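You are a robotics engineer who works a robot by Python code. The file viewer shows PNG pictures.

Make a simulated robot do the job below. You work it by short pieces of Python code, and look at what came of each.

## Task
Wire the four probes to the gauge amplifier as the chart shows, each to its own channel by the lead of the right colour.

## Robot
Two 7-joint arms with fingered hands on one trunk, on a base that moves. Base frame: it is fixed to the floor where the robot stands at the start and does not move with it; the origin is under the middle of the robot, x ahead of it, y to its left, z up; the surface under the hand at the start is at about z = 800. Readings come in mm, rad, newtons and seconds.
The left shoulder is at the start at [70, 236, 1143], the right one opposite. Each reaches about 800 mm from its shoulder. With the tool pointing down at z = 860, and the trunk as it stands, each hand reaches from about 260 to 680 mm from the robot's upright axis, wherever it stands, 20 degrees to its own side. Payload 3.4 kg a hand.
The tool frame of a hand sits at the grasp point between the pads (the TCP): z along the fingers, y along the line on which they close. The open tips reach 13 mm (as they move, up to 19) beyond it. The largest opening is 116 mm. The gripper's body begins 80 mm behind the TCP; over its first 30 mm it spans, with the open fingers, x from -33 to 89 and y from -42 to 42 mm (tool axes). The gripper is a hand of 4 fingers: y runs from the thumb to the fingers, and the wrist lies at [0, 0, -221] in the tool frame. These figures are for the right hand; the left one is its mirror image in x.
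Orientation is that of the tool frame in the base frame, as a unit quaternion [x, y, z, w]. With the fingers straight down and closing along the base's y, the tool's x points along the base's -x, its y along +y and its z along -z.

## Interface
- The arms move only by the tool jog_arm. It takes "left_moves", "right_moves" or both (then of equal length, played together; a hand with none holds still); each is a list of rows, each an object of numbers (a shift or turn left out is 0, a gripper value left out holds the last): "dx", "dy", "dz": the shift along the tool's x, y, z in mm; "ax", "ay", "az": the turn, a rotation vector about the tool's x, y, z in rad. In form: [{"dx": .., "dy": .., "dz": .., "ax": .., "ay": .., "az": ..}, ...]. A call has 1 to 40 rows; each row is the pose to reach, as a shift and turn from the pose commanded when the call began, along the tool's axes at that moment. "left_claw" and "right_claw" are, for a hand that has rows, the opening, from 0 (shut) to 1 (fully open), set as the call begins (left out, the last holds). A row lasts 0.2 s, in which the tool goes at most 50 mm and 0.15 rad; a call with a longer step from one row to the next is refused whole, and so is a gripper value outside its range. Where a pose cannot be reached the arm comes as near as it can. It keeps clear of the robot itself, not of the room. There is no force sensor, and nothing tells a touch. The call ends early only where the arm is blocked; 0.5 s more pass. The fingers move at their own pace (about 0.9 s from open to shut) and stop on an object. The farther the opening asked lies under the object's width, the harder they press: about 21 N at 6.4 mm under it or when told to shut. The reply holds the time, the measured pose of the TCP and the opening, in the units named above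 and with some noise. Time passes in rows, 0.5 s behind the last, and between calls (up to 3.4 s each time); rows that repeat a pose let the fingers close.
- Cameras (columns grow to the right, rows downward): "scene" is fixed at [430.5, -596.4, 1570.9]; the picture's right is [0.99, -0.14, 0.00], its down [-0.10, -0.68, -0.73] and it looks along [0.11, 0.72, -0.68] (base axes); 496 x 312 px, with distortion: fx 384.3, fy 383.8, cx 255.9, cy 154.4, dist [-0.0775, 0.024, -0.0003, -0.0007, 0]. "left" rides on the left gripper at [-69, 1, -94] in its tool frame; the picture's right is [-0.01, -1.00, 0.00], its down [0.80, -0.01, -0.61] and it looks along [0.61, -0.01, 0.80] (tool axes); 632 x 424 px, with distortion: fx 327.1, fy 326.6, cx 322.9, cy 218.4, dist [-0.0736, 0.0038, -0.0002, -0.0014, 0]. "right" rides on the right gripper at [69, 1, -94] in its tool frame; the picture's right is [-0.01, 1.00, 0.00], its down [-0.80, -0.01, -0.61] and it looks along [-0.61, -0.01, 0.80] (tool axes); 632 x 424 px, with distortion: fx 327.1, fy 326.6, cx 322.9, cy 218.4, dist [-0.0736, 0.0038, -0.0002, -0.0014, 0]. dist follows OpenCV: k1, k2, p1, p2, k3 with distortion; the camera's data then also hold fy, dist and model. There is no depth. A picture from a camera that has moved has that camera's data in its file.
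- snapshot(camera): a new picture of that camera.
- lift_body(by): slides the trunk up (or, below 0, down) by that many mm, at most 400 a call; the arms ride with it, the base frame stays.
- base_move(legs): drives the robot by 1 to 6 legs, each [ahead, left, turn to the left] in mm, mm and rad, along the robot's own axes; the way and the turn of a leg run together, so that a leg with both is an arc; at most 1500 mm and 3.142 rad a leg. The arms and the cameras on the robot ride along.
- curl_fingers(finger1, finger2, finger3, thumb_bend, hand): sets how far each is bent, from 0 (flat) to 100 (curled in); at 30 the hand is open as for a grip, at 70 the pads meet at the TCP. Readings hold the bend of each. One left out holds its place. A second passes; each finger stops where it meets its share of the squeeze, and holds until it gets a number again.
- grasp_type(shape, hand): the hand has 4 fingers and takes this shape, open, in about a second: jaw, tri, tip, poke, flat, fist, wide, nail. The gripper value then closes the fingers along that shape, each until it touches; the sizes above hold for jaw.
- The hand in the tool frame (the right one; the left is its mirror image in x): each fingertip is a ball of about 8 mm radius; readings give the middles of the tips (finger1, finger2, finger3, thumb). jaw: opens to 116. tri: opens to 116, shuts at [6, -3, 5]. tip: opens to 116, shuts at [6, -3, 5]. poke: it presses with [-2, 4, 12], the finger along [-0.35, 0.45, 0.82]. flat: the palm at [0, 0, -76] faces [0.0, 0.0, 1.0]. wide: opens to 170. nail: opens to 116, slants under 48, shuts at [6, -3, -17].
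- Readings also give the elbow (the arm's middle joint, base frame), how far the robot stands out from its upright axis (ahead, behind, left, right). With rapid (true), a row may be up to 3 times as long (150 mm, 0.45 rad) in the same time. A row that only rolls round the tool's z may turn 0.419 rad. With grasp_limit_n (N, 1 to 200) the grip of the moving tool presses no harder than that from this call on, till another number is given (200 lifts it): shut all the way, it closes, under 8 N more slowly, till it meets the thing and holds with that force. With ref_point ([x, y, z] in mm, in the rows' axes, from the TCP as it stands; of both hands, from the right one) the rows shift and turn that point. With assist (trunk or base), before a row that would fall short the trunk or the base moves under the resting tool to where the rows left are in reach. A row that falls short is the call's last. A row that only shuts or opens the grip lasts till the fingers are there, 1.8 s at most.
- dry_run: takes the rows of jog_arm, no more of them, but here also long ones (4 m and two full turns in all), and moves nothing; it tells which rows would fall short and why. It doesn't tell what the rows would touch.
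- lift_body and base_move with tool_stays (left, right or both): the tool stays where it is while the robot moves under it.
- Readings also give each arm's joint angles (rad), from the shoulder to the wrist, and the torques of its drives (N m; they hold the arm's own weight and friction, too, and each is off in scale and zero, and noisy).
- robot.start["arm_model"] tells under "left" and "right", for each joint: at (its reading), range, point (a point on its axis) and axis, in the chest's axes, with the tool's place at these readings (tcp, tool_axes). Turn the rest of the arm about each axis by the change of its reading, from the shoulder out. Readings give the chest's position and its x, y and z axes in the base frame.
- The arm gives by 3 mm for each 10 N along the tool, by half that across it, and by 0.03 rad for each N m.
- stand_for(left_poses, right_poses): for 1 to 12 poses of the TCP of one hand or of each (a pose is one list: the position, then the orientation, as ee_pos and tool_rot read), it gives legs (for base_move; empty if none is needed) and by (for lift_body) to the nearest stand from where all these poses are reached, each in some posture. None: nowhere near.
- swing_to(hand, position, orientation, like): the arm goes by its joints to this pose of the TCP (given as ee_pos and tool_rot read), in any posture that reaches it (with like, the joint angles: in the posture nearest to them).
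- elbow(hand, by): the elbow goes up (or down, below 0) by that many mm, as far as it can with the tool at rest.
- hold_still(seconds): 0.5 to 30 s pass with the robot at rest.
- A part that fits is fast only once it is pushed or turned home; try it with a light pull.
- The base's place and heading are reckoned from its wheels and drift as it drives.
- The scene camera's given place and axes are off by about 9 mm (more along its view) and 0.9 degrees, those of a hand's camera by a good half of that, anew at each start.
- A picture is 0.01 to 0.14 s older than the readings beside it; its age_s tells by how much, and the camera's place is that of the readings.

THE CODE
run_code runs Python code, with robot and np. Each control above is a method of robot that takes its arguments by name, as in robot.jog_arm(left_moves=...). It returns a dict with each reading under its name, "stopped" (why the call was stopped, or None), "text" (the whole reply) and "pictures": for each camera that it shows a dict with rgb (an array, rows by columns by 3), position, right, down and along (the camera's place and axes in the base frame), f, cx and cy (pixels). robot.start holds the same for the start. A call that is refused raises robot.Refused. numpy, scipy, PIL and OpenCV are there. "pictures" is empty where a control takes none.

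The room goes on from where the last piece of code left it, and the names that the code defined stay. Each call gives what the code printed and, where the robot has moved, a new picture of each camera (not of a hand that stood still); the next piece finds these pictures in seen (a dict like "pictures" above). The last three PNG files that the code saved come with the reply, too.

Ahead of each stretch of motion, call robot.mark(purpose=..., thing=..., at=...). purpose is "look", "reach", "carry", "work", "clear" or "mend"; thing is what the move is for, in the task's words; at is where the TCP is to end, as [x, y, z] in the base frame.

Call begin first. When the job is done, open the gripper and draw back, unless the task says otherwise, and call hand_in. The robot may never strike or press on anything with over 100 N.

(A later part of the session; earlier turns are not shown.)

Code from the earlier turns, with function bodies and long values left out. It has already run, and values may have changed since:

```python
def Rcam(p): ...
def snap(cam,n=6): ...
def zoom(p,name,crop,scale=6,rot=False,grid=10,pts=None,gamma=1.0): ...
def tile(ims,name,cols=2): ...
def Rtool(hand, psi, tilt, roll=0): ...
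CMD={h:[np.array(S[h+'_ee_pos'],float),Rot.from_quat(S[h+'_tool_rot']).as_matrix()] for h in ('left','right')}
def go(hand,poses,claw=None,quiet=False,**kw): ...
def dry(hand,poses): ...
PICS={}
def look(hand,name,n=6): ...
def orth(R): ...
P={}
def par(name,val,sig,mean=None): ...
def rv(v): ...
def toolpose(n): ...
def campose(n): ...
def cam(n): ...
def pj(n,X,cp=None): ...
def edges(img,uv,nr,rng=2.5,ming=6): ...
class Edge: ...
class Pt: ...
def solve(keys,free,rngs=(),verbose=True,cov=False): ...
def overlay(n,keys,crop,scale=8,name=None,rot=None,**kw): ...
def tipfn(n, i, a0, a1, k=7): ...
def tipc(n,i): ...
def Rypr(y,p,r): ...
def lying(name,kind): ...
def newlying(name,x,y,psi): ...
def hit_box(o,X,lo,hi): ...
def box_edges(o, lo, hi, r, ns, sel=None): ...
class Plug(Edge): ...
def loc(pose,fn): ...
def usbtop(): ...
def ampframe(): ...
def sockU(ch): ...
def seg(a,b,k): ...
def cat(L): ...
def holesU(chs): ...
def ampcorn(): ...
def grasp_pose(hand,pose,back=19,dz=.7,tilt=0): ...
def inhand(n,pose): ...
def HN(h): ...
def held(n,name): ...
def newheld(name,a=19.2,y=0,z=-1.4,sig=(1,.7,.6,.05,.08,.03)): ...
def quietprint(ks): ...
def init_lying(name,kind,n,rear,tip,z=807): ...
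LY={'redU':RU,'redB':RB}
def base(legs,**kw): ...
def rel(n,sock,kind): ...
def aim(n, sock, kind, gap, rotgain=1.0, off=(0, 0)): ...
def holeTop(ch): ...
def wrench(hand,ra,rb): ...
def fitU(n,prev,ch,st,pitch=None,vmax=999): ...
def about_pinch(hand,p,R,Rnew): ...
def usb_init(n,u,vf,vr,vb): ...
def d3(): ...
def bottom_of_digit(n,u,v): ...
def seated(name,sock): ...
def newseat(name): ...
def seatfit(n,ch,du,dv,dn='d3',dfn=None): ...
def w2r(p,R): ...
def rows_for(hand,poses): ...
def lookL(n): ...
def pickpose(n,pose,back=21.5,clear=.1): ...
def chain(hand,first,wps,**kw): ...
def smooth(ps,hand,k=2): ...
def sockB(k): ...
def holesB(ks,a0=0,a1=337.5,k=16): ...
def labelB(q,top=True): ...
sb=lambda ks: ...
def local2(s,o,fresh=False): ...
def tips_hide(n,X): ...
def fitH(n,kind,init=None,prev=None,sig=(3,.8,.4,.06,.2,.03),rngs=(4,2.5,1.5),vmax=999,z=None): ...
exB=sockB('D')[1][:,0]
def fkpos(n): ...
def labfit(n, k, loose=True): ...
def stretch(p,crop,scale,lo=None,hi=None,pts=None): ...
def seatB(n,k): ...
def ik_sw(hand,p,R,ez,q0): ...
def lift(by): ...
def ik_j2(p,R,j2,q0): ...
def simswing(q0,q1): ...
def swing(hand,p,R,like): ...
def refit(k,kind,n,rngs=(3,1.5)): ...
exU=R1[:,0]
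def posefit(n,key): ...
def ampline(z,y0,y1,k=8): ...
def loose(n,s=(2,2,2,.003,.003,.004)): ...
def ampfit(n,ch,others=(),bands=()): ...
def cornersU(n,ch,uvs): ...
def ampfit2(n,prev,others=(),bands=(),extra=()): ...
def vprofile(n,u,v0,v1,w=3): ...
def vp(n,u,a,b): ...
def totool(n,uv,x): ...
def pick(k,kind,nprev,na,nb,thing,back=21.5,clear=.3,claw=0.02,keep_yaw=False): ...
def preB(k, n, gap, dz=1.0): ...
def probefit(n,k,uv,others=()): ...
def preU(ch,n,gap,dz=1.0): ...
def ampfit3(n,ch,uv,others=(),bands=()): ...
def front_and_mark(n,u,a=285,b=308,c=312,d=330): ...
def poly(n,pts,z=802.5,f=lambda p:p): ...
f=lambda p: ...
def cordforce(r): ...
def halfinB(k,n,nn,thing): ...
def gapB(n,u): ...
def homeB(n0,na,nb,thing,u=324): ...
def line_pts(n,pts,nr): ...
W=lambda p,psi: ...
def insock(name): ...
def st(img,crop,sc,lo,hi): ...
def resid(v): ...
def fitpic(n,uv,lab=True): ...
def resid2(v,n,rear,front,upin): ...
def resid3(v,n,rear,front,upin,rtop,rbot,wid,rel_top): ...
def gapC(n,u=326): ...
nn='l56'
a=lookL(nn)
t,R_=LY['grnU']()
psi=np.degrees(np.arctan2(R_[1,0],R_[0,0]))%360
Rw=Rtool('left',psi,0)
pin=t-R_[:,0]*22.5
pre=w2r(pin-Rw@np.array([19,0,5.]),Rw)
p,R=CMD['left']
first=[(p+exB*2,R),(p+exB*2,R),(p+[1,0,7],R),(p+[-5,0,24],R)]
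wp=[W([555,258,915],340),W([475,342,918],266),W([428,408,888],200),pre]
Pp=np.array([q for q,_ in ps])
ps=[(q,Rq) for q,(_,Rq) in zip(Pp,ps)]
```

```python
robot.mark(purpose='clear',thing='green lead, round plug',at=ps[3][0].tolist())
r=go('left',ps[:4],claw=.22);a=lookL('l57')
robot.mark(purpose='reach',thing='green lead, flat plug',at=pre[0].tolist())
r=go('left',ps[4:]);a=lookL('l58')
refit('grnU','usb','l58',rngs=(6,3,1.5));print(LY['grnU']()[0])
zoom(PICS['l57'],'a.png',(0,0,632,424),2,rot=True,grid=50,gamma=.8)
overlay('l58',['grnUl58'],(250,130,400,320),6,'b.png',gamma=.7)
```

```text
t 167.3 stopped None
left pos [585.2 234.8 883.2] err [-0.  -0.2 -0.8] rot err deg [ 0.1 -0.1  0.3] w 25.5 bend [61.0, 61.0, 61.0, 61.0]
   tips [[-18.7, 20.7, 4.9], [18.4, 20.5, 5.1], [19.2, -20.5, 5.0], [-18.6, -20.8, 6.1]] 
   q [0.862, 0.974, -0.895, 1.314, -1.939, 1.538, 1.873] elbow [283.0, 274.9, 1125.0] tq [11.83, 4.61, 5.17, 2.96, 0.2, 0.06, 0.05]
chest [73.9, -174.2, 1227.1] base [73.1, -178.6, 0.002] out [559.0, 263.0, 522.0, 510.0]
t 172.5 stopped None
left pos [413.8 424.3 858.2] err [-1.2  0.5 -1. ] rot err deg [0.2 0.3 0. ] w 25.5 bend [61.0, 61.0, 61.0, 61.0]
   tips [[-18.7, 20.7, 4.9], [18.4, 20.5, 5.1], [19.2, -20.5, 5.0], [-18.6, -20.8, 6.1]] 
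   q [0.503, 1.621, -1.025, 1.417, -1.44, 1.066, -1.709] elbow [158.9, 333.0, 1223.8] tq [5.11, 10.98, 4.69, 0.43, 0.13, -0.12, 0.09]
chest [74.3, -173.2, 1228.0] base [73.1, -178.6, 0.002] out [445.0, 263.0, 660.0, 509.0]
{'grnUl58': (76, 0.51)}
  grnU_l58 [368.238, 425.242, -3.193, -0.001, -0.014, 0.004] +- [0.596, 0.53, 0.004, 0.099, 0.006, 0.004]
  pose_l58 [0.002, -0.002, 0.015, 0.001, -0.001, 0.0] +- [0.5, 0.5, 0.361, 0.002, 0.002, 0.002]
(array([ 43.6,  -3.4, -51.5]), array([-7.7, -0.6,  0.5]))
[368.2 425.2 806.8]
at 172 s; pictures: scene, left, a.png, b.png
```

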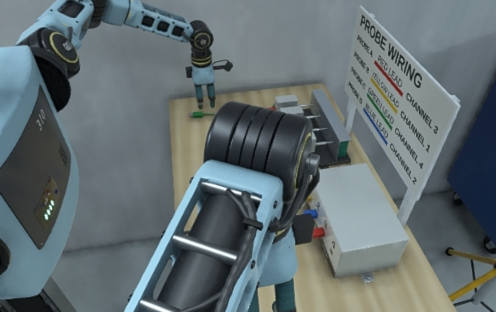

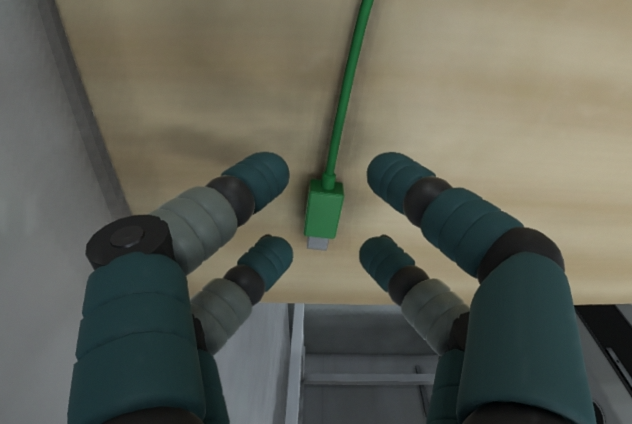

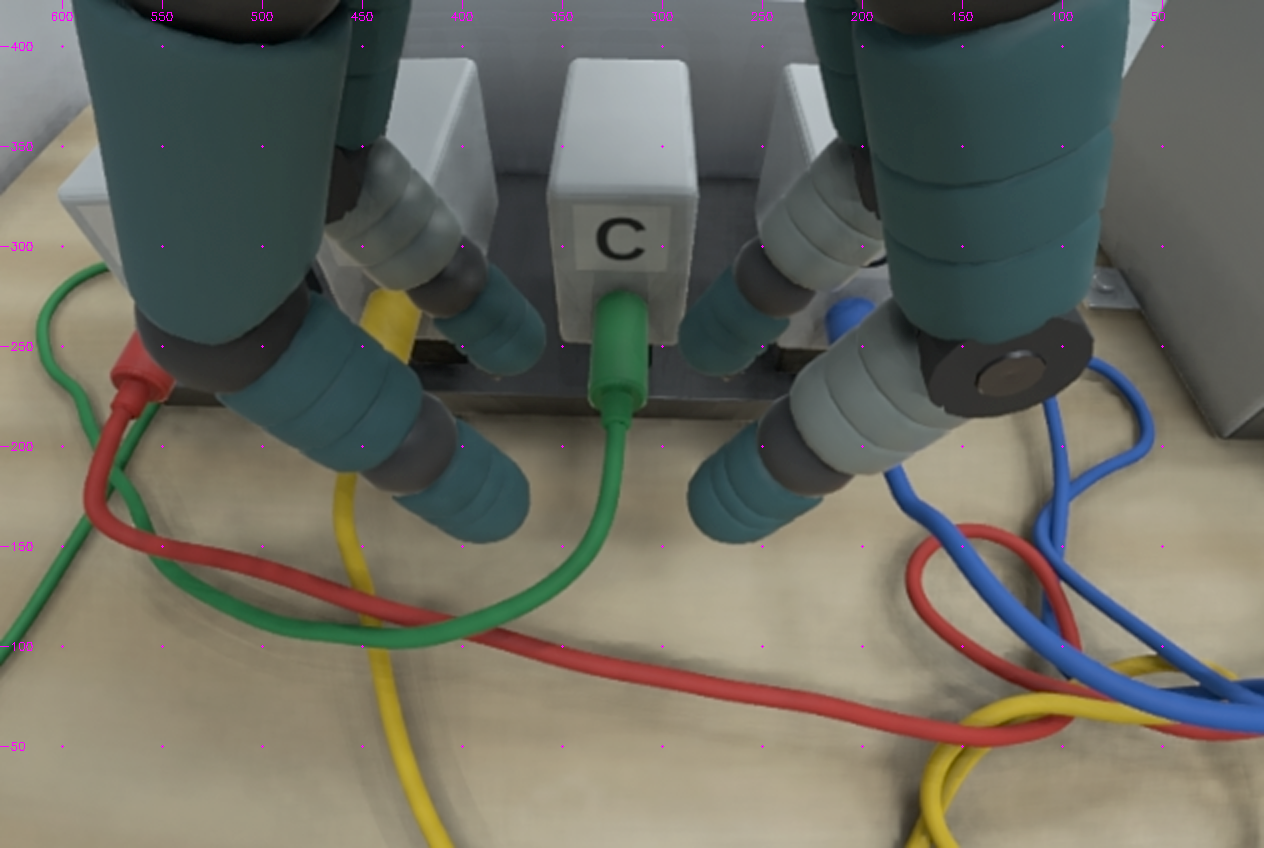

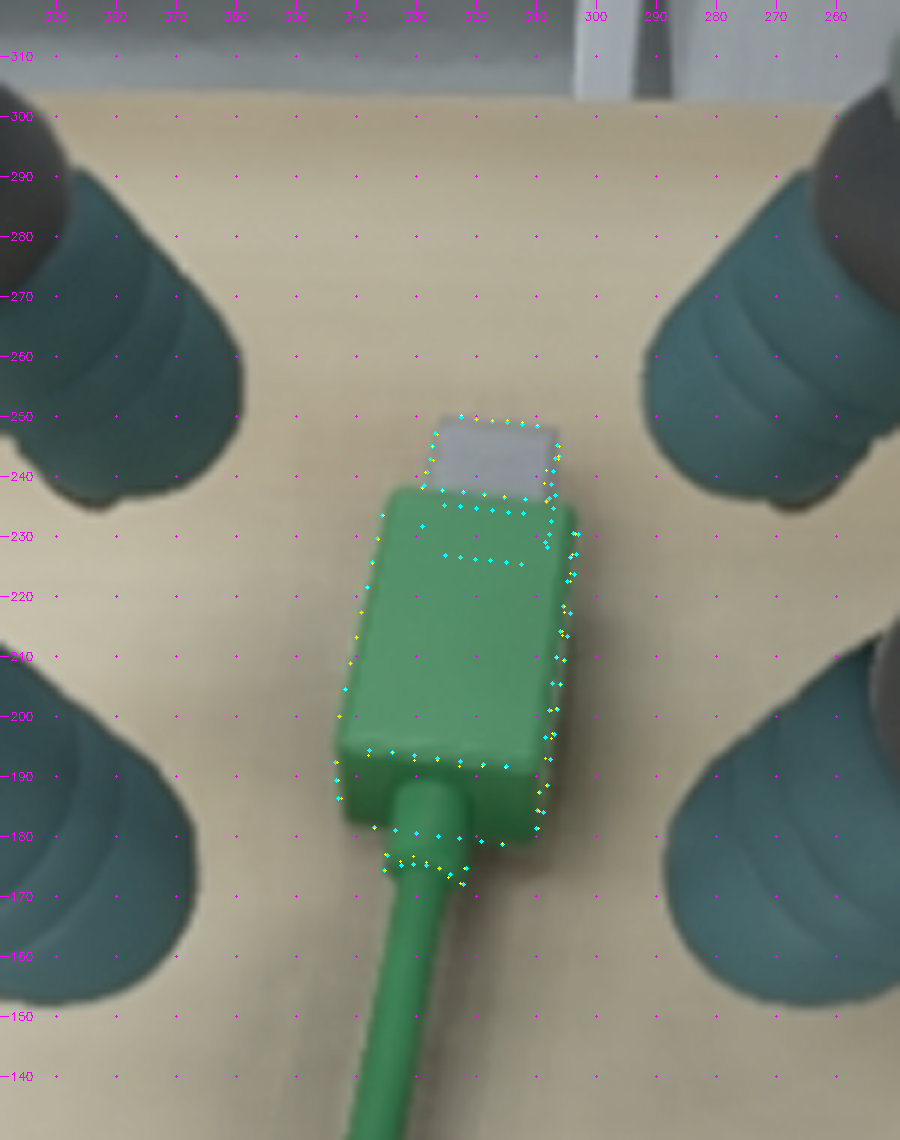

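```python
pg,Rg=pick('grnU','usb','l58','l59','l60','green lead, flat plug',back=22.5,clear=.3)
print(P.get('h_l60'))
```

```text
[412.4 421.6 814. ] 45.15335806273822
t 173.7 stopped None
left pos [410.9 421.6 813.1] err [-1.5 -0.  -0.9] rot err deg [-0.1 -0.2  0. ] w 25.5 bend [61.0, 61.0, 61.0, 61.0]
   tips [[-18.7, 20.7, 4.9], [18.4, 20.5, 5.1], [19.2, -20.5, 5.0], [-18.6, -20.8, 6.1]] 
   q [0.459, 1.536, -1.058, 1.342, -1.456, 0.977, -1.859] elbow [169.1, 332.7, 1203.9] tq [4.85, 10.49, 4.2, 0.44, 0.11, -0.15, 0.11]
chest [74.3, -173.3, 1228.0] base [73.1, -178.6, 0.002] out [445.0, 263.0, 657.0, 509.0]
{'grnUl59': (60, 0.39)}
  pose_l59 [0.399, 0.538, 1.37, 0.0, -0.001, 0.001] +- [0.274, 0.059, 0.297, 0.002, 0.002, 0.002]
(array([41.6, -0.1, -7.4]), array([-0.1, -1.1,  0.2]))
t 174.7 stopped None
left pos [410.8 421.4 813.1] err [-1.6 -0.2 -0.9] rot err deg [-0.1 -0.   0.2] w 9.6 bend [71.0, 65.0, 65.0, 68.0]
   tips [[-19.3, 7.6, 3.3], [18.9, 14.9, 5.1], [19.3, -13.7, 4.8], [-19.0, -9.0, 3.4]] 
   q [0.459, 1.534, -1.058, 1.342, -1.456, 0.979, -1.857] elbow [169.8, 334.0, 1204.1] tq [5.19, 10.36, 4.37, -0.22, 0.03, -0.22, 0.07]
chest [74.3, -173.5, 1227.9] base [73.1, -178.6, 0.002] out [445.0, 263.0, 653.0, 509.0]
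{'h_l60': (47, 0.22)}
  h_l60 [22.555, -0.155, -2.47, -0.009, -0.026, -0.007] +- [0.297, 0.052, 0.314, 0.003, 0.004, 0.014]
[22.6 -0.2 -2.5 -0.  -0.  -0. ]
at 175 s; pictures: scene, left, a.png
```

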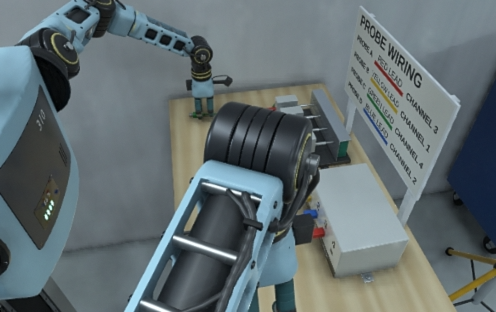

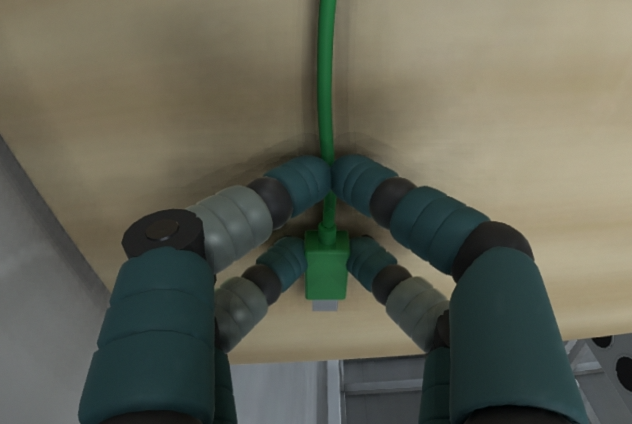

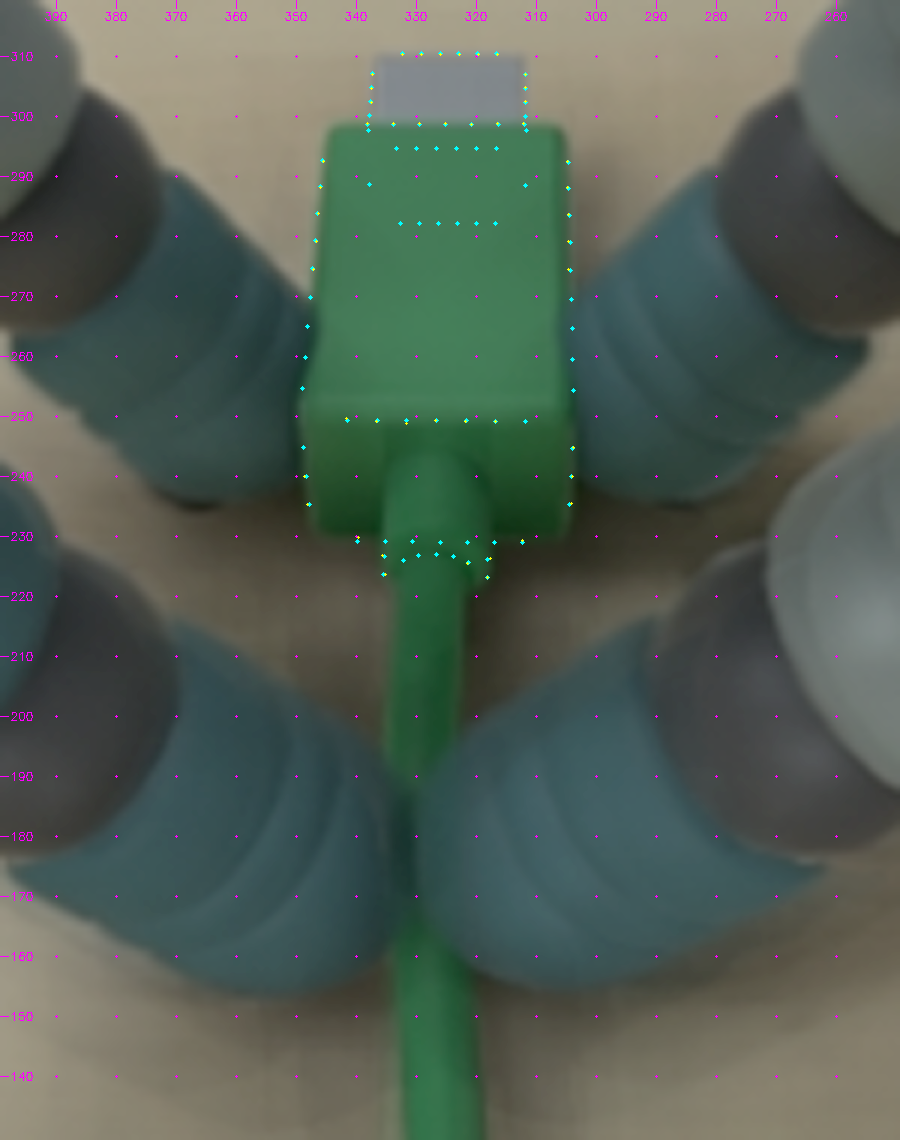

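```python
pU,RU=preU(4,'l60',18,3);print(pU)
wp=[W([412,375,868],192),W([425,210,905],255),W([478,-30,915],328),(pU+[-42,22,32],W([0,0,0],357)[1]),(pU+[-10,1,6],RU),(pU,RU)]
ps=smooth(chain('left',[(pg+[0,0,5],Rg),(pg+[0,0,16],Rg)],wp,v=28,w=.145),'left');print(len(ps))
print(np.round([p for p,R in ps]).tolist())
d=dry('left',ps)
```

```text
[ 589.7 -165.   866.7]
30
[[412.0, 422.0, 819.0], [412.0, 422.0, 830.0], [413.0, 407.0, 841.0], [413.0, 390.0, 854.0], [414.0, 370.0, 865.0], [416.0, 349.0, 873.0], [417.0, 328.0, 878.0], [419.0, 307.0, 883.0], [421.0, 287.0, 888.0], [422.0, 266.0, 892.0], [424.0, 245.0, 897.0], [426.0, 224.0, 901.0], [430.0, 201.0, 904.0], [434.0, 176.0, 906.0], [440.0, 151.0, 907.0], [446.0, 125.0, 908.0], [451.0, 99.0, 909.0], [457.0, 73.0, 910.0], [463.0, 47.0, 911.0], [469.0, 21.0, 913.0], [475.0, -5.0, 913.0], [483.0, -30.0, 913.0], [495.0, -54.0, 911.0], [508.0, -77.0, 908.0], [521.0, -99.0, 905.0], [535.0, -121.0, 901.0], [551.0, -140.0, 894.0], [566.0, -153.0, 884.0], [579.0, -161.0, 874.0], [590.0, -165.0, 867.0]]
every row is in reach
left fingertips at the last pose, as now bent (base frame): [[571.0, -172.0, 865.0], [609.0, -178.0, 863.0], [608.0, -150.0, 862.0], [570.0, -158.0, 864.0]]
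at 178 s; pictures: scene
```

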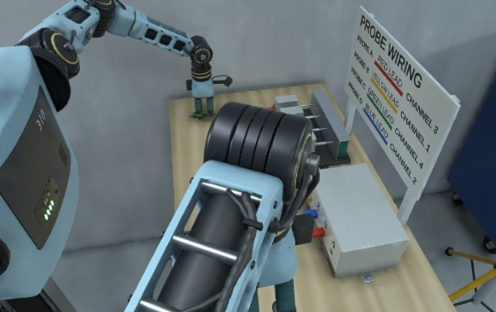

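```python
d=dry('left',ps+[(pU+exU*20+[0,0,-2],RU),(pU+exU*38+[0,0,-2],RU)])
if 'every row is in reach' in d['text']:
    robot.mark(purpose='carry',thing='green lead, flat plug to channel 4',at=pU.tolist())
    r=go('left',ps[:21]);a=lookL('l61');F=cordforce(a['r']);print('cord',F)
    if np.linalg.norm(F)<3 and not r['stopped']:
        r=go('left',ps[21:]);a=lookL('l62');print('cord',cordforce(a['r']))
        fitH('l62','usb',prev='l60',vmax=308);rel('l62',sockU(4),'usb')
        zoom(a,'a.png',(280,270,370,370),11,rot=True,grid=5,gamma=.7,pts=pj('l62',sockU(4)[0]))
    zoom(a,'b.png',(0,0,632,424),2,rot=True,grid=50,gamma=.8)
```

```text
every row is in reach
left fingertips at the last pose, as now bent (base frame): [[609.0, -170.0, 863.0], [647.0, -176.0, 861.0], [646.0, -148.0, 860.0], [608.0, -156.0, 862.0]]
t 186.7 stopped None
left pos [474.3  -6.8 915.9] err [-0.7 -1.6  2.6] rot err deg [-0.2 -0.  -0.1] w 9.6 bend [72.0, 66.0, 66.0, 68.0]
   tips [[-18.9, 4.8, 2.1], [19.2, 14.4, 4.2], [18.7, -14.1, 5.4], [-18.4, -8.7, 1.5]] 
   q [0.791, 0.801, -0.997, 2.049, -2.051, 1.761, 1.922] elbow [297.6, 239.5, 1093.8] tq [9.44, 2.61, 4.67, 3.74, 0.13, -0.08, 0.07]
chest [74.7, -176.6, 1227.4] base [73.1, -178.6, 0.002] out [460.0, 263.0, 488.0, 511.0]
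cord [-0.2  0. ]
t 189.8 stopped None
left pos [ 588.2 -164.5  865.8] err [-1.5  0.5 -0.9] rot err deg [ 0.1 -0.3 -0.2] w 9.6 bend [72.0, 66.0, 66.0, 68.0]
   tips [[-18.9, 4.8, 2.1], [19.2, 14.4, 4.2], [18.7, -14.1, 5.4], [-18.4, -8.7, 1.5]] 
   q [0.99, 0.093, -1.122, 1.148, -2.257, 1.634, 2.525] elbow [378.8, 58.6, 1088.2] tq [13.2, -1.35, 4.0, 4.9, 0.21, -0.03, 0.05]
chest [76.1, -176.3, 1227.8] base [73.1, -178.6, 0.002] out [566.0, 263.0, 310.0, 512.0]
cord [-0.6 -0. ]
{'h_l62': (44, 0.42)}
  h_l62 [23.12, -0.262, -2.264, -0.008, 0.01, -0.014] +- [0.318, 0.056, 0.316, 0.004, 0.006, 0.014]
tip in socket axes [-18.9, -0.01, 2.2] shoulder [-30.11, 0.12, 2.25] yaw,pitch,roll [-0.7  0.3 -0.8]
at 190 s; pictures: scene, left, a.png, b.png
```

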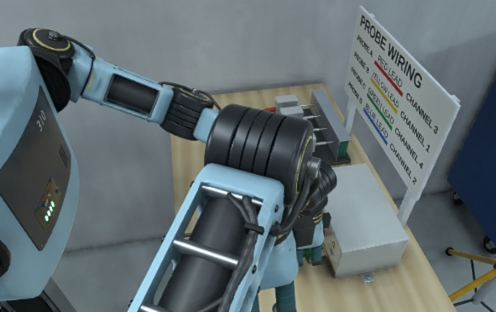

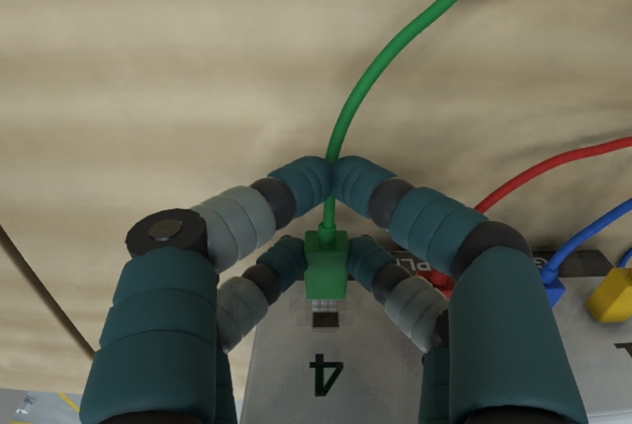

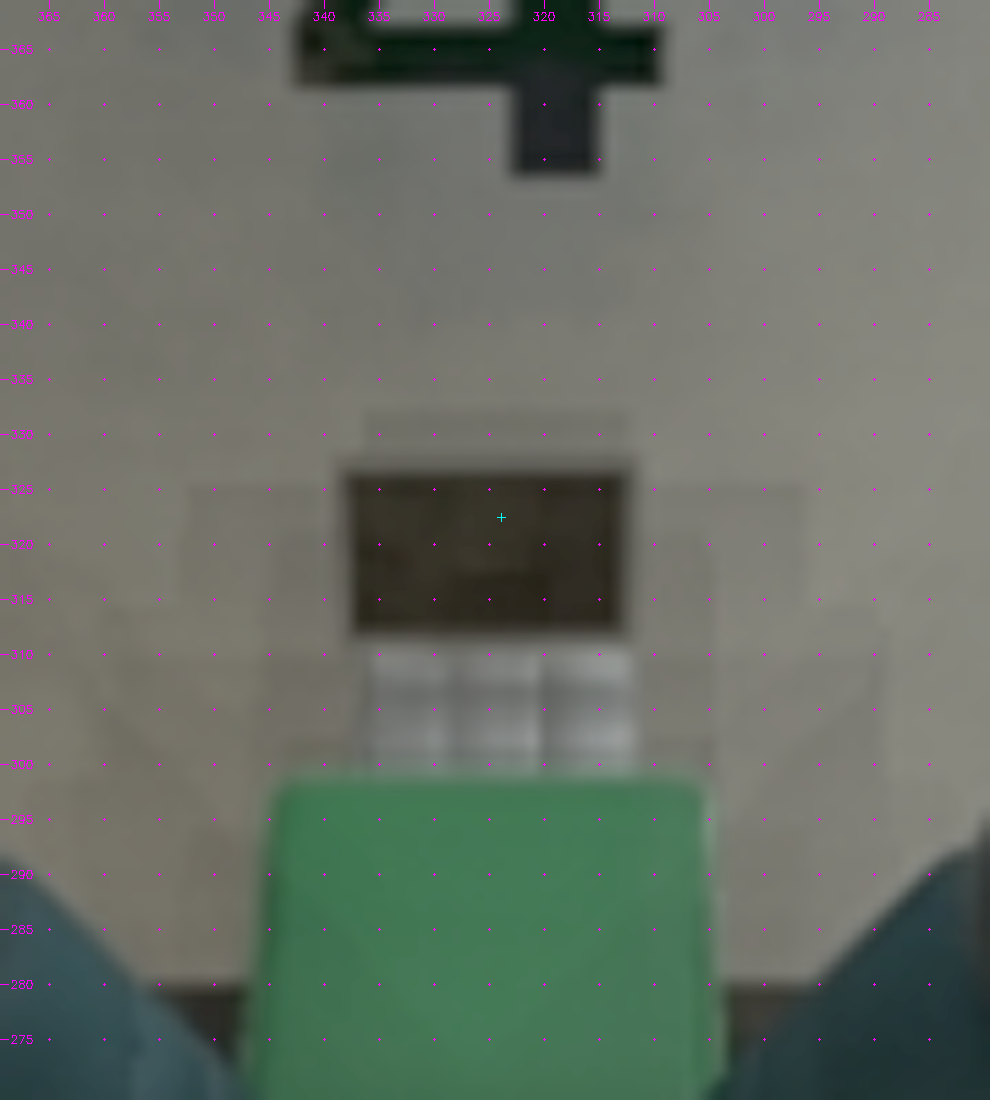

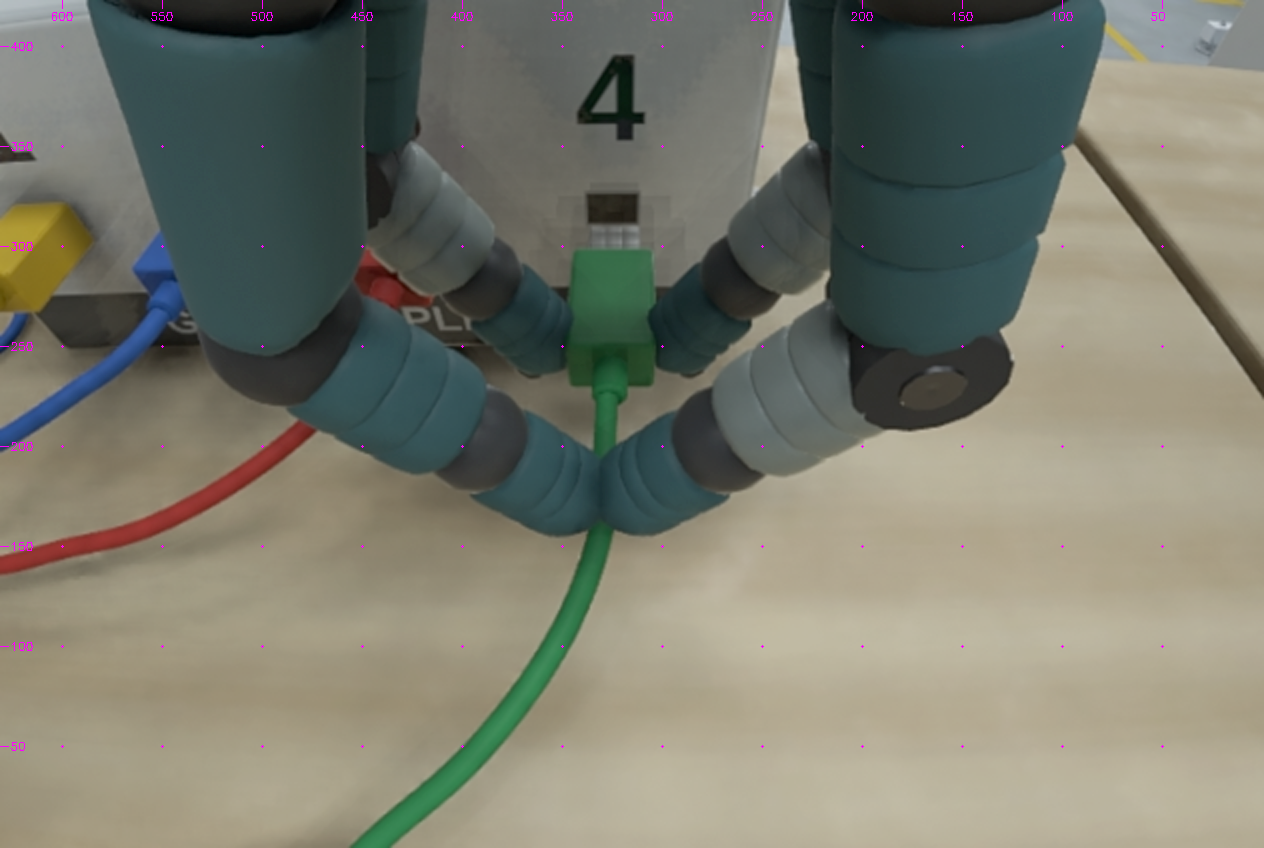

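```python
n='l62'
ks=ampfit3(n,4,[(338.3,326.6),(312.1,326.8)],others=(4,),bands=((-93,-90.5),(-66,-64.5),(45,66)))
overlay(n,ks+['h_'+n],(280,220,370,345),9,'a.png',gamma=.7)
for k,nn in ((2,'l15'),(2,'l16'),(2,'l17'),(1,'l30'),(1,'l31')): print(nn,end=' ');rel(nn,sockU(k),'usb')
```

```text
{'hole_l62': (10, 0.1), 'holes_l62': (12, 0.26), 'band0_l62': (3, 0.23), 'band1_l62': (2, 0.24), 'band2_l62': (1, 0.16)}
  pose_l62 [0.972, -0.611, 1.458, -0.0, 0.0, 0.001] +- [0.597, 0.203, 0.41, 0.002, 0.002, 0.002]
tip in socket axes [-17.97, -0.64, 3.65] shoulder [-29.18, -0.52, 3.71] yaw,pitch,roll [-0.6  0.3 -0.8]
l15 tip in socket axes [-19.51, 51.08, 0.52] shoulder [-30.71, 51.03, 0.89] yaw,pitch,roll [0.3 1.9 0.3]
l16 tip in socket axes [-4.28, 51.05, 2.0] shoulder [-15.49, 51.11, 1.95] yaw,pitch,roll [-0.3 -0.3 -0.1]
l17 tip in socket axes [3.06, 53.46, -1.06] shoulder [-8.15, 53.47, -0.9] yaw,pitch,roll [-0.1  0.9  0.4]
l30 tip in socket axes [-17.07, -53.3, 3.93] shoulder [-28.28, -53.23, 3.87] yaw,pitch,roll [-0.3 -0.3  0.6]
l31 tip in socket axes [3.81, -51.21, 0.53] shoulder [-7.41, -51.26, 0.55] yaw,pitch,roll [ 0.3  0.1 -0. ]
at 190 s; pictures: a.png
```

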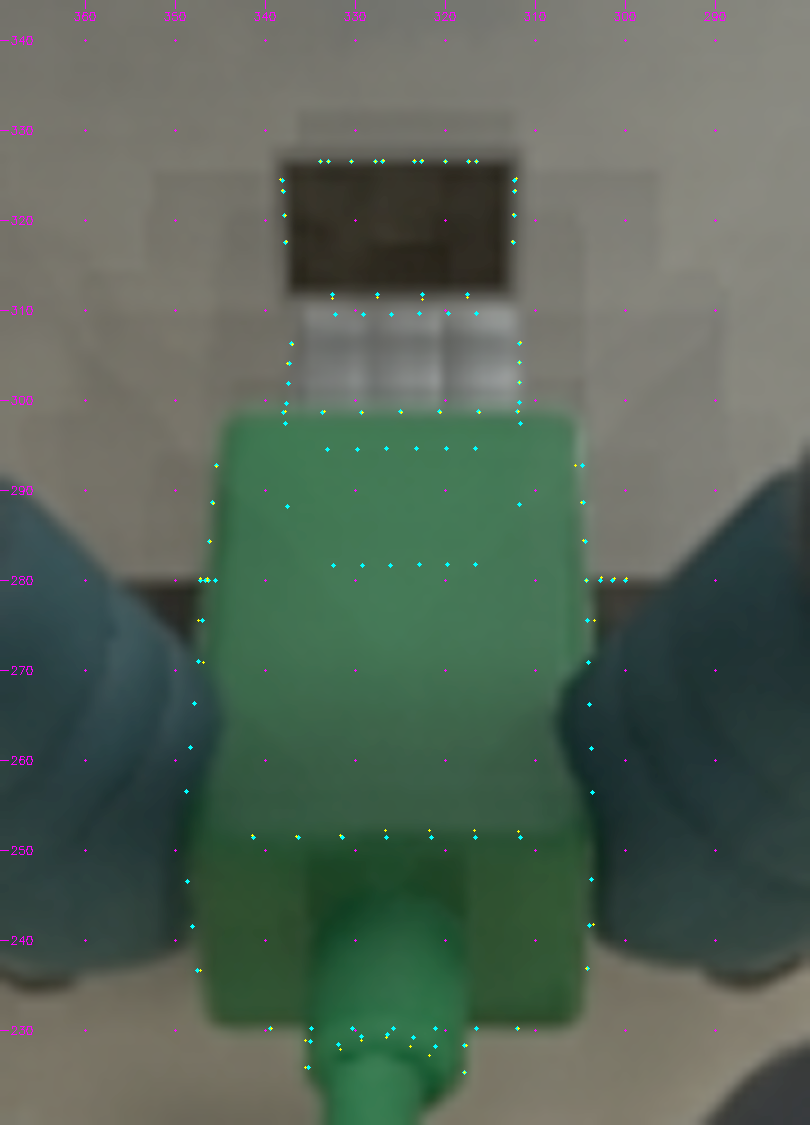

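```python
PICS['l62']['rgb']=np.mean([lookL('l62_%d'%i)['rgb'].astype(float) for i in range(5)],0).astype(np.uint8)
tile([zoom(PICS[k],None,(292,215,360,320),5,rot=True,gamma=.6) for k in ('l15','l30','l60','l62')],'a.png')
for k in ('l15','l29','l30','l60','l62'):
    par('t_'+k,P['h_'+k],(3,.8,3,.06,.2,.03));o=Plug('t_'+k,k,'usb',held(k,'t_'+k),mask=lambda uv:uv[:,1]<308);o.more=True;solve(['t_'+k],['t_'+k],(1.5,1.2))
```

```text
{'t_l15': (41, 0.32)}
  t_l15 [23.824, -0.681, -1.438, 0.006, 0.028, 0.011] +- [0.525, 0.053, 0.506, 0.003, 0.007, 0.015]
{'t_l29': (41, 0.37)}
  t_l29 [23.584, -0.369, -2.259, -0.011, -0.023, 0.01] +- [0.481, 0.059, 0.515, 0.004, 0.007, 0.014]
{'t_l30': (38, 0.35)}
  t_l30 [23.92, -0.358, -1.965, -0.004, 0.003, 0.008] +- [0.516, 0.056, 0.532, 0.004, 0.008, 0.015]
{'t_l60': (40, 0.23)}
  t_l60 [22.844, -0.139, -2.776, -0.009, -0.033, -0.008] +- [0.476, 0.06, 0.522, 0.003, 0.007, 0.015]
{'t_l62': (43, 0.38)}
  t_l62 [22.807, -0.287, -1.938, -0.008, 0.014, -0.017] +- [0.508, 0.058, 0.503, 0.004, 0.007, 0.014]
at 190 s; pictures: a.png
```

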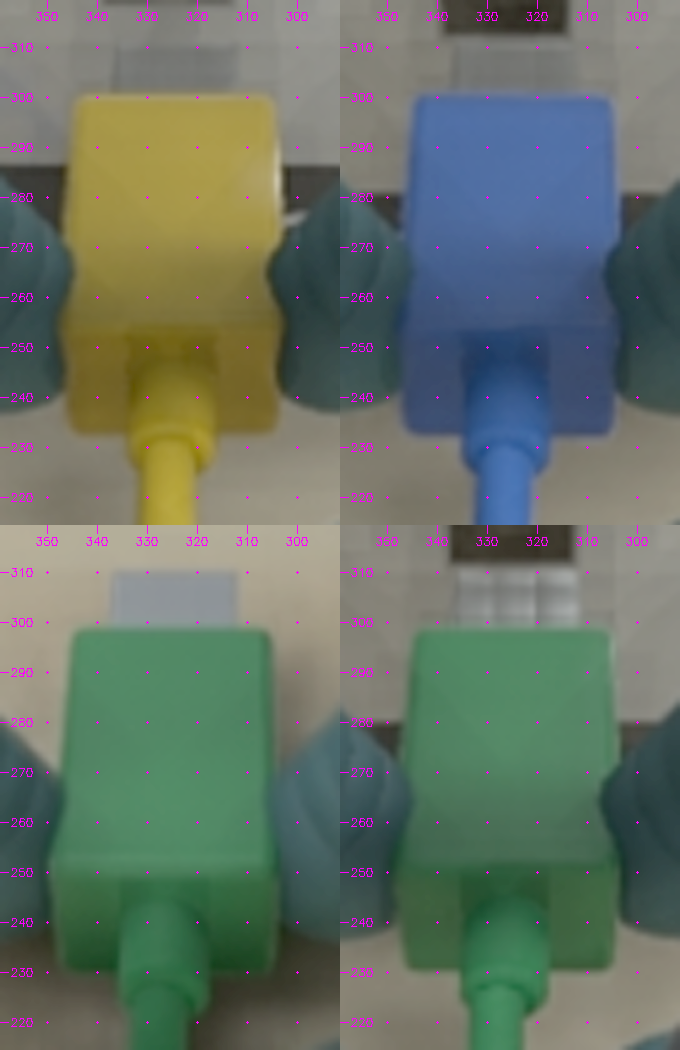

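```python
n='l62'
ps=[aim(n,sockU(4),'usb',g,rotgain=.5,off=(.2,.7)) for g in (13,8,4.5,2,0,-2,-4,-6)]
robot.mark(purpose='work',thing='green lead, flat plug into channel 4',at=(ps[-1][0]+exU*5).tolist())
r=go('left',ps)
nn='l63';a=lookL(nn);print('force',wrench('left',PICS[n]['r'],a['r']),'earlier',wrench('left',PICS['l30']['r'],PICS['l31']['r']))
fitH(nn,'usb',prev=n,vmax=301);rel(nn,sockU(4),'usb');print(vp(nn,320,285,350),vp('l31',325,285,350))
tile([zoom(a,None,(292,215,360,360),6,rot=True,gamma=.6),zoom(PICS['l31'],None,(292,215,360,360),6,rot=True,gamma=.6)],'a.png')
```

```text
t 191.7 stopped None
left pos [ 612.4 -163.9  863.5] err [-1.2 -0.9 -0.2] rot err deg [0.1 0.2 0.1] w 9.6 bend [72.0, 66.0, 66.0, 68.0]
   tips [[-18.9, 4.8, 2.1], [19.2, 14.4, 4.2], [18.7, -14.1, 5.4], [-18.4, -8.7, 1.5]] 
   q [1.044, 0.017, -1.121, 0.956, -2.25, 1.59, 2.449] elbow [382.1, 40.4, 1100.8] tq [16.55, -1.25, 4.12, 4.57, -0.76, -0.84, 0.1]
chest [74.5, -178.0, 1227.4] base [73.1, -178.6, 0.002] out [591.0, 263.0, 298.0, 512.0]
force [5.6 0.2 1.8] earlier [ 3.9 -0.1  1.2]
{'h_l63': (34, 0.42)}
  h_l63 [22.572, -0.287, -2.083, -0.008, 0.034, -0.001] +- [0.347, 0.056, 0.333, 0.005, 0.006, 0.017]
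tip in socket axes [4.64, -0.29, -1.01] shoulder [-6.56, -0.27, -0.62] yaw,pitch,roll [-0.1  2.   0.5]
[(297.5, 24), (301.2, 11), (306.2, 5), (313.0, 6), (329.8, 33)] [(299.3, 29), (303.4, 20), (314.8, 10), (331.6, 32), (338.2, 40), (344.8, 15)]
at 192 s; pictures: scene, left, a.png
```

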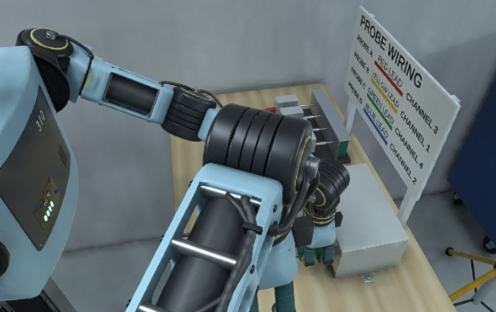

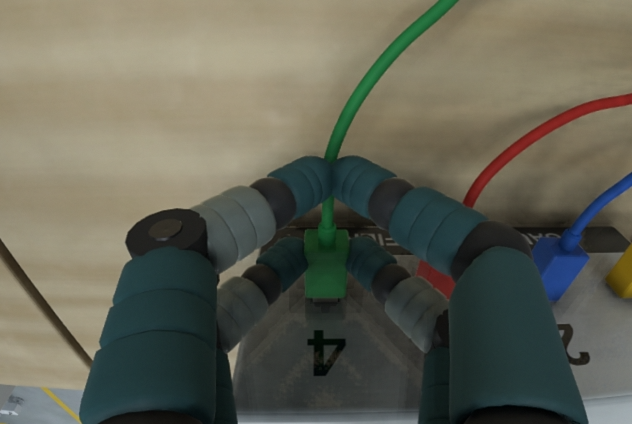

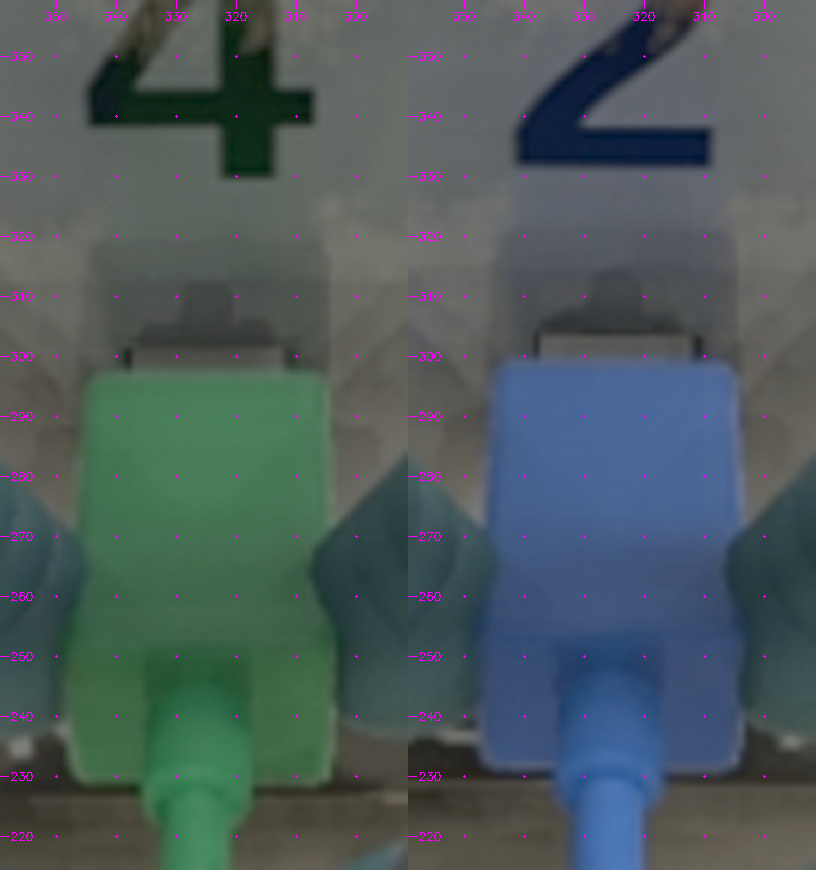

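```python
p,R=CMD['left']
r=go('left',[(p+exU*d,R) for d in (2,4.5,7,9.5,11.5,12.5)])
nn='l64';a=lookL(nn);print('force',wrench('left',PICS['l62']['r'],a['r']),vp(nn,319,285,335),front_and_mark(nn,319))
for k in ('l32','l33','l18','l19'):
    if k in PICS:
        try: print(k,front_and_mark(k,325))
        except Exception as e: print(k,e)
tile([zoom(a,None,(292,215,360,360),6,rot=True,gamma=.6),zoom(PICS['l32'],None,(292,215,360,360),6,rot=True,gamma=.6)],'a.png')
```

```text
t 193.2 stopped None
left pos [ 619.4 -163.   861.6] err [-6.7 -0.7 -2.1] rot err deg [0.3 0.3 0.2] w 9.5 bend [72.0, 66.0, 66.0, 68.0]
   tips [[-18.9, 4.8, 2.1], [18.6, 12.4, 4.1], [18.7, -14.1, 5.4], [-18.4, -8.7, 1.5]] 
   q [1.07, -0.024, -1.119, 0.848, -2.243, 1.564, 2.402] elbow [385.7, 28.6, 1107.7] tq [22.2, 0.47, 5.26, 4.27, -2.47, -3.17, 0.0]
chest [72.0, -177.8, 1226.8] base [73.0, -178.6, 0.002] out [600.0, 263.0, 297.0, 511.0]
force [18.7 -1.1  2.8] [(292.3, 6), (297.7, 11), (322.1, 31)] (297.7, 322.1, 24.400000000000034)
l32 (298.9, 323.0, 24.100000000000023)
l33 (300.6, 324.9, 24.299999999999955)
l18 (299.0, 323.9, 24.899999999999977)
l19 (299.7, 324.6, 24.900000000000034)
at 193 s; pictures: scene, left, a.png
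```

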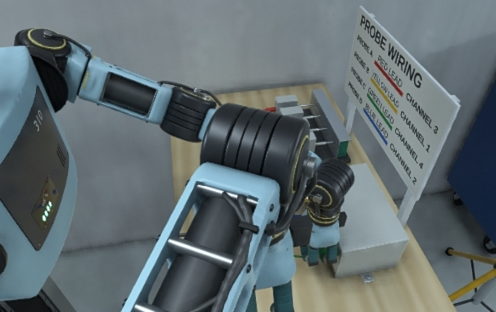

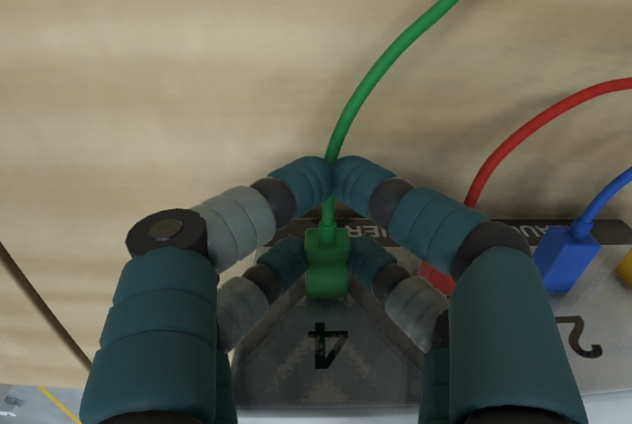

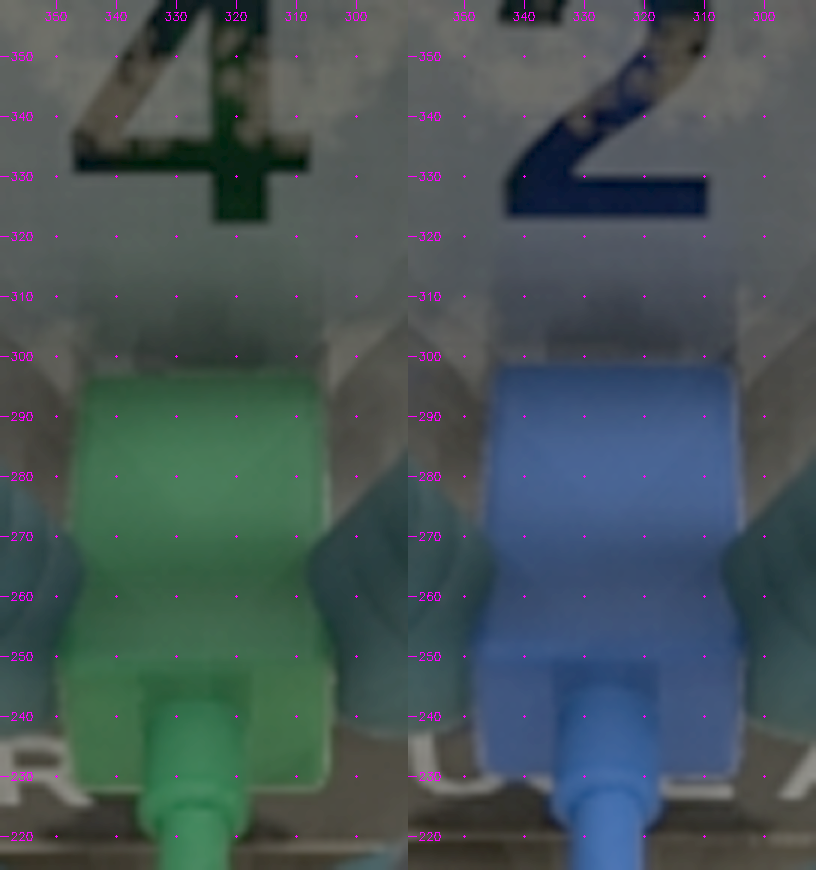

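```python
p,R=CMD['left'];robot.mark(purpose='work',thing='light pull on the green flat plug in channel 4',at=(p-exU*11).tolist())
r=go('left',[(p-exU*d,R) for d in (4,7.5,9.5,11)])
nn='l65';a=lookL(nn);print('force',wrench('left',PICS['l62']['r'],a['r']),vp(nn,319,285,335),front_and_mark(nn,319))
tile([zoom(a,None,(292,215,360,360),6,rot=True,gamma=.6),zoom(PICS['l33'],None,(292,215,360,360),6,rot=True,gamma=.6)],'a.png')
```

```text
t 194.3 stopped None
left pos [ 618.2 -163.4  862.6] err [ 3.1 -0.4 -1.1] rot err deg [ 0.3 -0.   0.1] w 9.5 bend [72.0, 66.0, 66.0, 68.0]
   tips [[-18.9, 4.8, 2.1], [19.2, 13.5, 3.8], [18.7, -14.1, 5.4], [-18.4, -8.7, 1.5]] 
   q [1.051, 0.012, -1.122, 0.939, -2.251, 1.581, 2.442] elbow [384.8, 39.1, 1104.3] tq [13.03, -2.86, 3.26, 5.63, 0.99, 0.87, 0.12]
chest [77.0, -175.4, 1227.4] base [73.4, -178.7, 0.002] out [596.0, 263.0, 298.0, 512.0]
force [-5.4  0.4  3.2] [(292.5, 6), (294.7, 6), (298.8, 14), (323.1, 30)] (298.8, 323.1, 24.30000000000001)
at 194 s; pictures: scene, right, a.png
```

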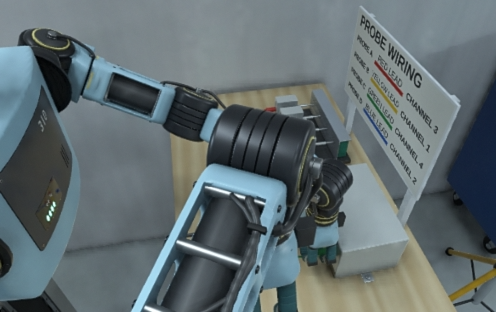

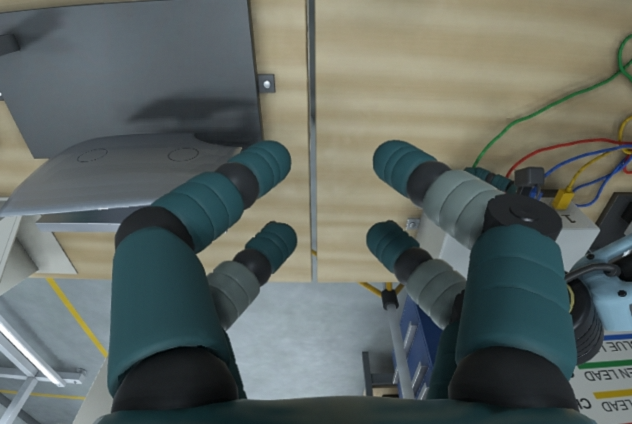

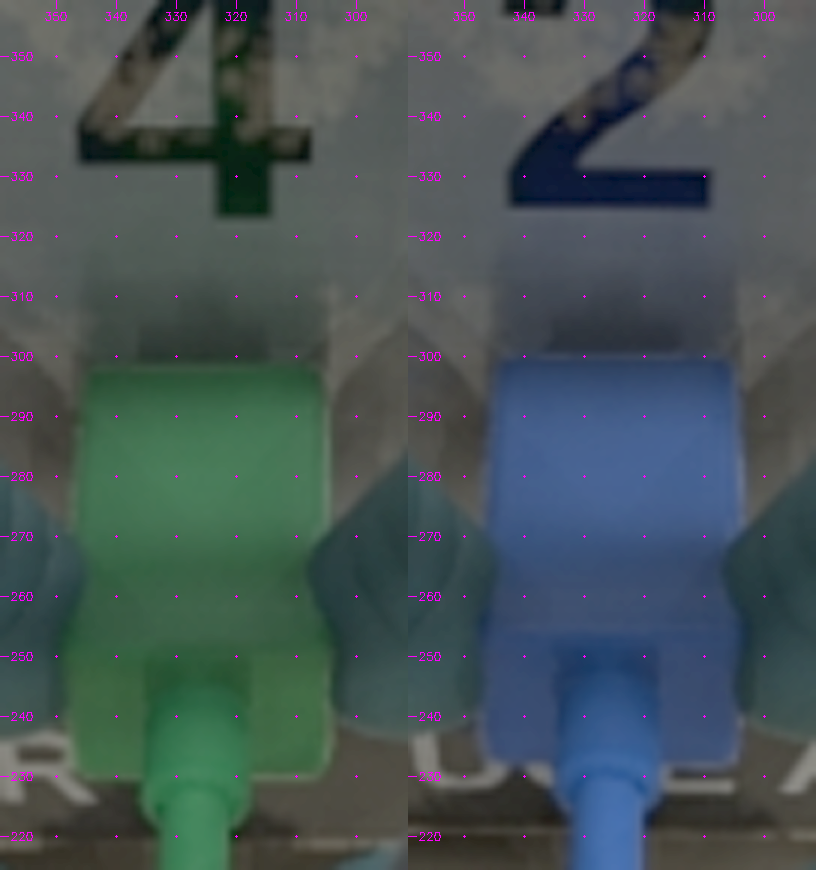

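```python
p,R=CMD['left']
first=[(p+exU*3,R),(p+exU*3,R),(p+[2,0,7],R),(p+[-5,0,24],R)]
WT=lambda p,psi,tl:w2r(np.array(p,float),Rtool('left',psi,tl))
wp=[WT([570,-135,945],3,8),WT([455,100,1050],3,35)]
ps=chain('left',first,wp,v=38,w=.12)
Pp=np.array([q for q,_ in ps])
for _ in range(2): Pp[4:-1]=.25*Pp[3:-2]+.5*Pp[4:-1]+.25*Pp[5:]
ps=[(q,Rq) for q,(_,Rq) in zip(Pp,ps)]
print(len(ps),np.round(Pp).tolist());d=dry('left',ps)
```

```text
16 [[618.0, -163.0, 864.0], [618.0, -163.0, 864.0], [617.0, -163.0, 871.0], [610.0, -163.0, 888.0], [598.0, -154.0, 905.0], [584.0, -142.0, 925.0], [569.0, -123.0, 945.0], [554.0, -99.0, 960.0], [541.0, -71.0, 973.0], [527.0, -43.0, 986.0], [513.0, -16.0, 998.0], [500.0, 12.0, 1011.0], [486.0, 40.0, 1023.0], [474.0, 65.0, 1034.0], [464.0, 85.0, 1043.0], [457.0, 99.0, 1050.0]]
left hand would fall short: row 14, 15, 16 (row 14: joint 4 at its end (1 is at the shoulder); short by 22.0 mm and 0.035 rad; the last pose is in reach with the trunk moved by -150.0 mm; with assist the robot looks for a place from which the rows are in reach)
left fingertips at the last pose, as now bent (base frame): [[443.0, 93.0, 1037.0], [475.0, 86.0, 1057.0], [474.0, 114.0, 1056.0], [442.0, 106.0, 1037.0]]
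at 194 s; pictures: scene
```

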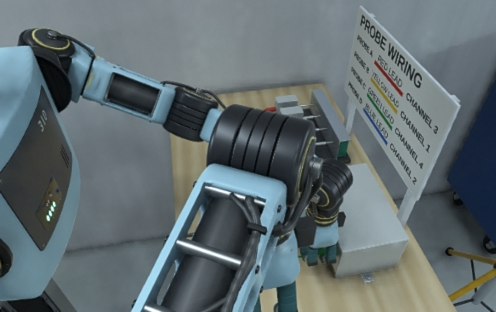

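```python
wp=[WT([578,-135,945],3,7),WT([490,115,1060],3,30)]
ps=chain('left',first,wp,v=38,w=.12)
Pp=np.array([q for q,_ in ps])
for _ in range(2): Pp[4:-1]=.25*Pp[3:-2]+.5*Pp[4:-1]+.25*Pp[5:]
ps=[(q,Rq) for q,(_,Rq) in zip(Pp,ps)]
d=dry('left',ps)
if 'every row is in reach' in d['text']:
    robot.mark(purpose='clear',thing='green lead, flat plug',at=ps[-1][0].tolist())
    r=go('left',ps[:4],claw=.22);a=lookL('l66')
    r=go('left',ps[4:],claw=.85);a=lookL('l67')
    zoom(PICS['l66'],'a.png',(0,0,632,424),2,rot=True,grid=50,gamma=.8)
    zoom(a,'b.png',(0,0,632,300),2.5 if False else 2,rot=True,grid=50,gamma=.8)
```

```text
every row is in reach
left fingertips at the last pose, as now bent (base frame): [[477.0, 108.0, 1048.0], [511.0, 101.0, 1066.0], [510.0, 129.0, 1065.0], [476.0, 121.0, 1048.0]]
t 195.5 stopped None
left pos [ 610.2 -163.9  887.1] err [ 0.1 -0.9 -0.6] rot err deg [ 0.3 -0.   0.1] w 26.3 bend [61.0, 61.0, 61.0, 60.0]
   tips [[-19.1, 20.8, 5.3], [19.0, 21.4, 5.4], [19.4, -20.9, 5.5], [-19.3, -21.4, 4.3]] 
   q [1.063, 0.045, -1.11, 1.038, -2.234, 1.648, 2.485] elbow [386.8, 46.8, 1106.0] tq [14.71, -2.14, 3.93, 4.23, 0.2, 0.06, 0.04]
chest [74.4, -176.9, 1227.7] base [73.1, -178.6, 0.002] out [588.0, 263.0, 300.0, 512.0]
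t 198.5 stopped None
left pos [ 491.7  113.3 1057.9] err [-0.4 -0.6 -1.8] rot err deg [0.  0.3 0.1] w 98.2 bend [36.0, 36.0, 36.0, 36.0]
   tips [[-18.5, 56.9, 4.5], [18.9, 57.9, 5.8], [18.9, -56.7, 5.2], [-18.5, -57.7, 3.8]] 
   q [0.689, 1.524, -0.581, 2.478, -1.946, 1.384, 2.581] elbow [177.0, 330.9, 1220.4] tq [6.05, 4.85, 4.74, 0.49, -0.14, -0.19, 0.04]
chest [74.1, -175.3, 1227.6] base [73.1, -178.7, 0.002] out [453.0, 263.0, 575.0, 510.0]
at 198 s; pictures: scene, left, a.png, b.png
```

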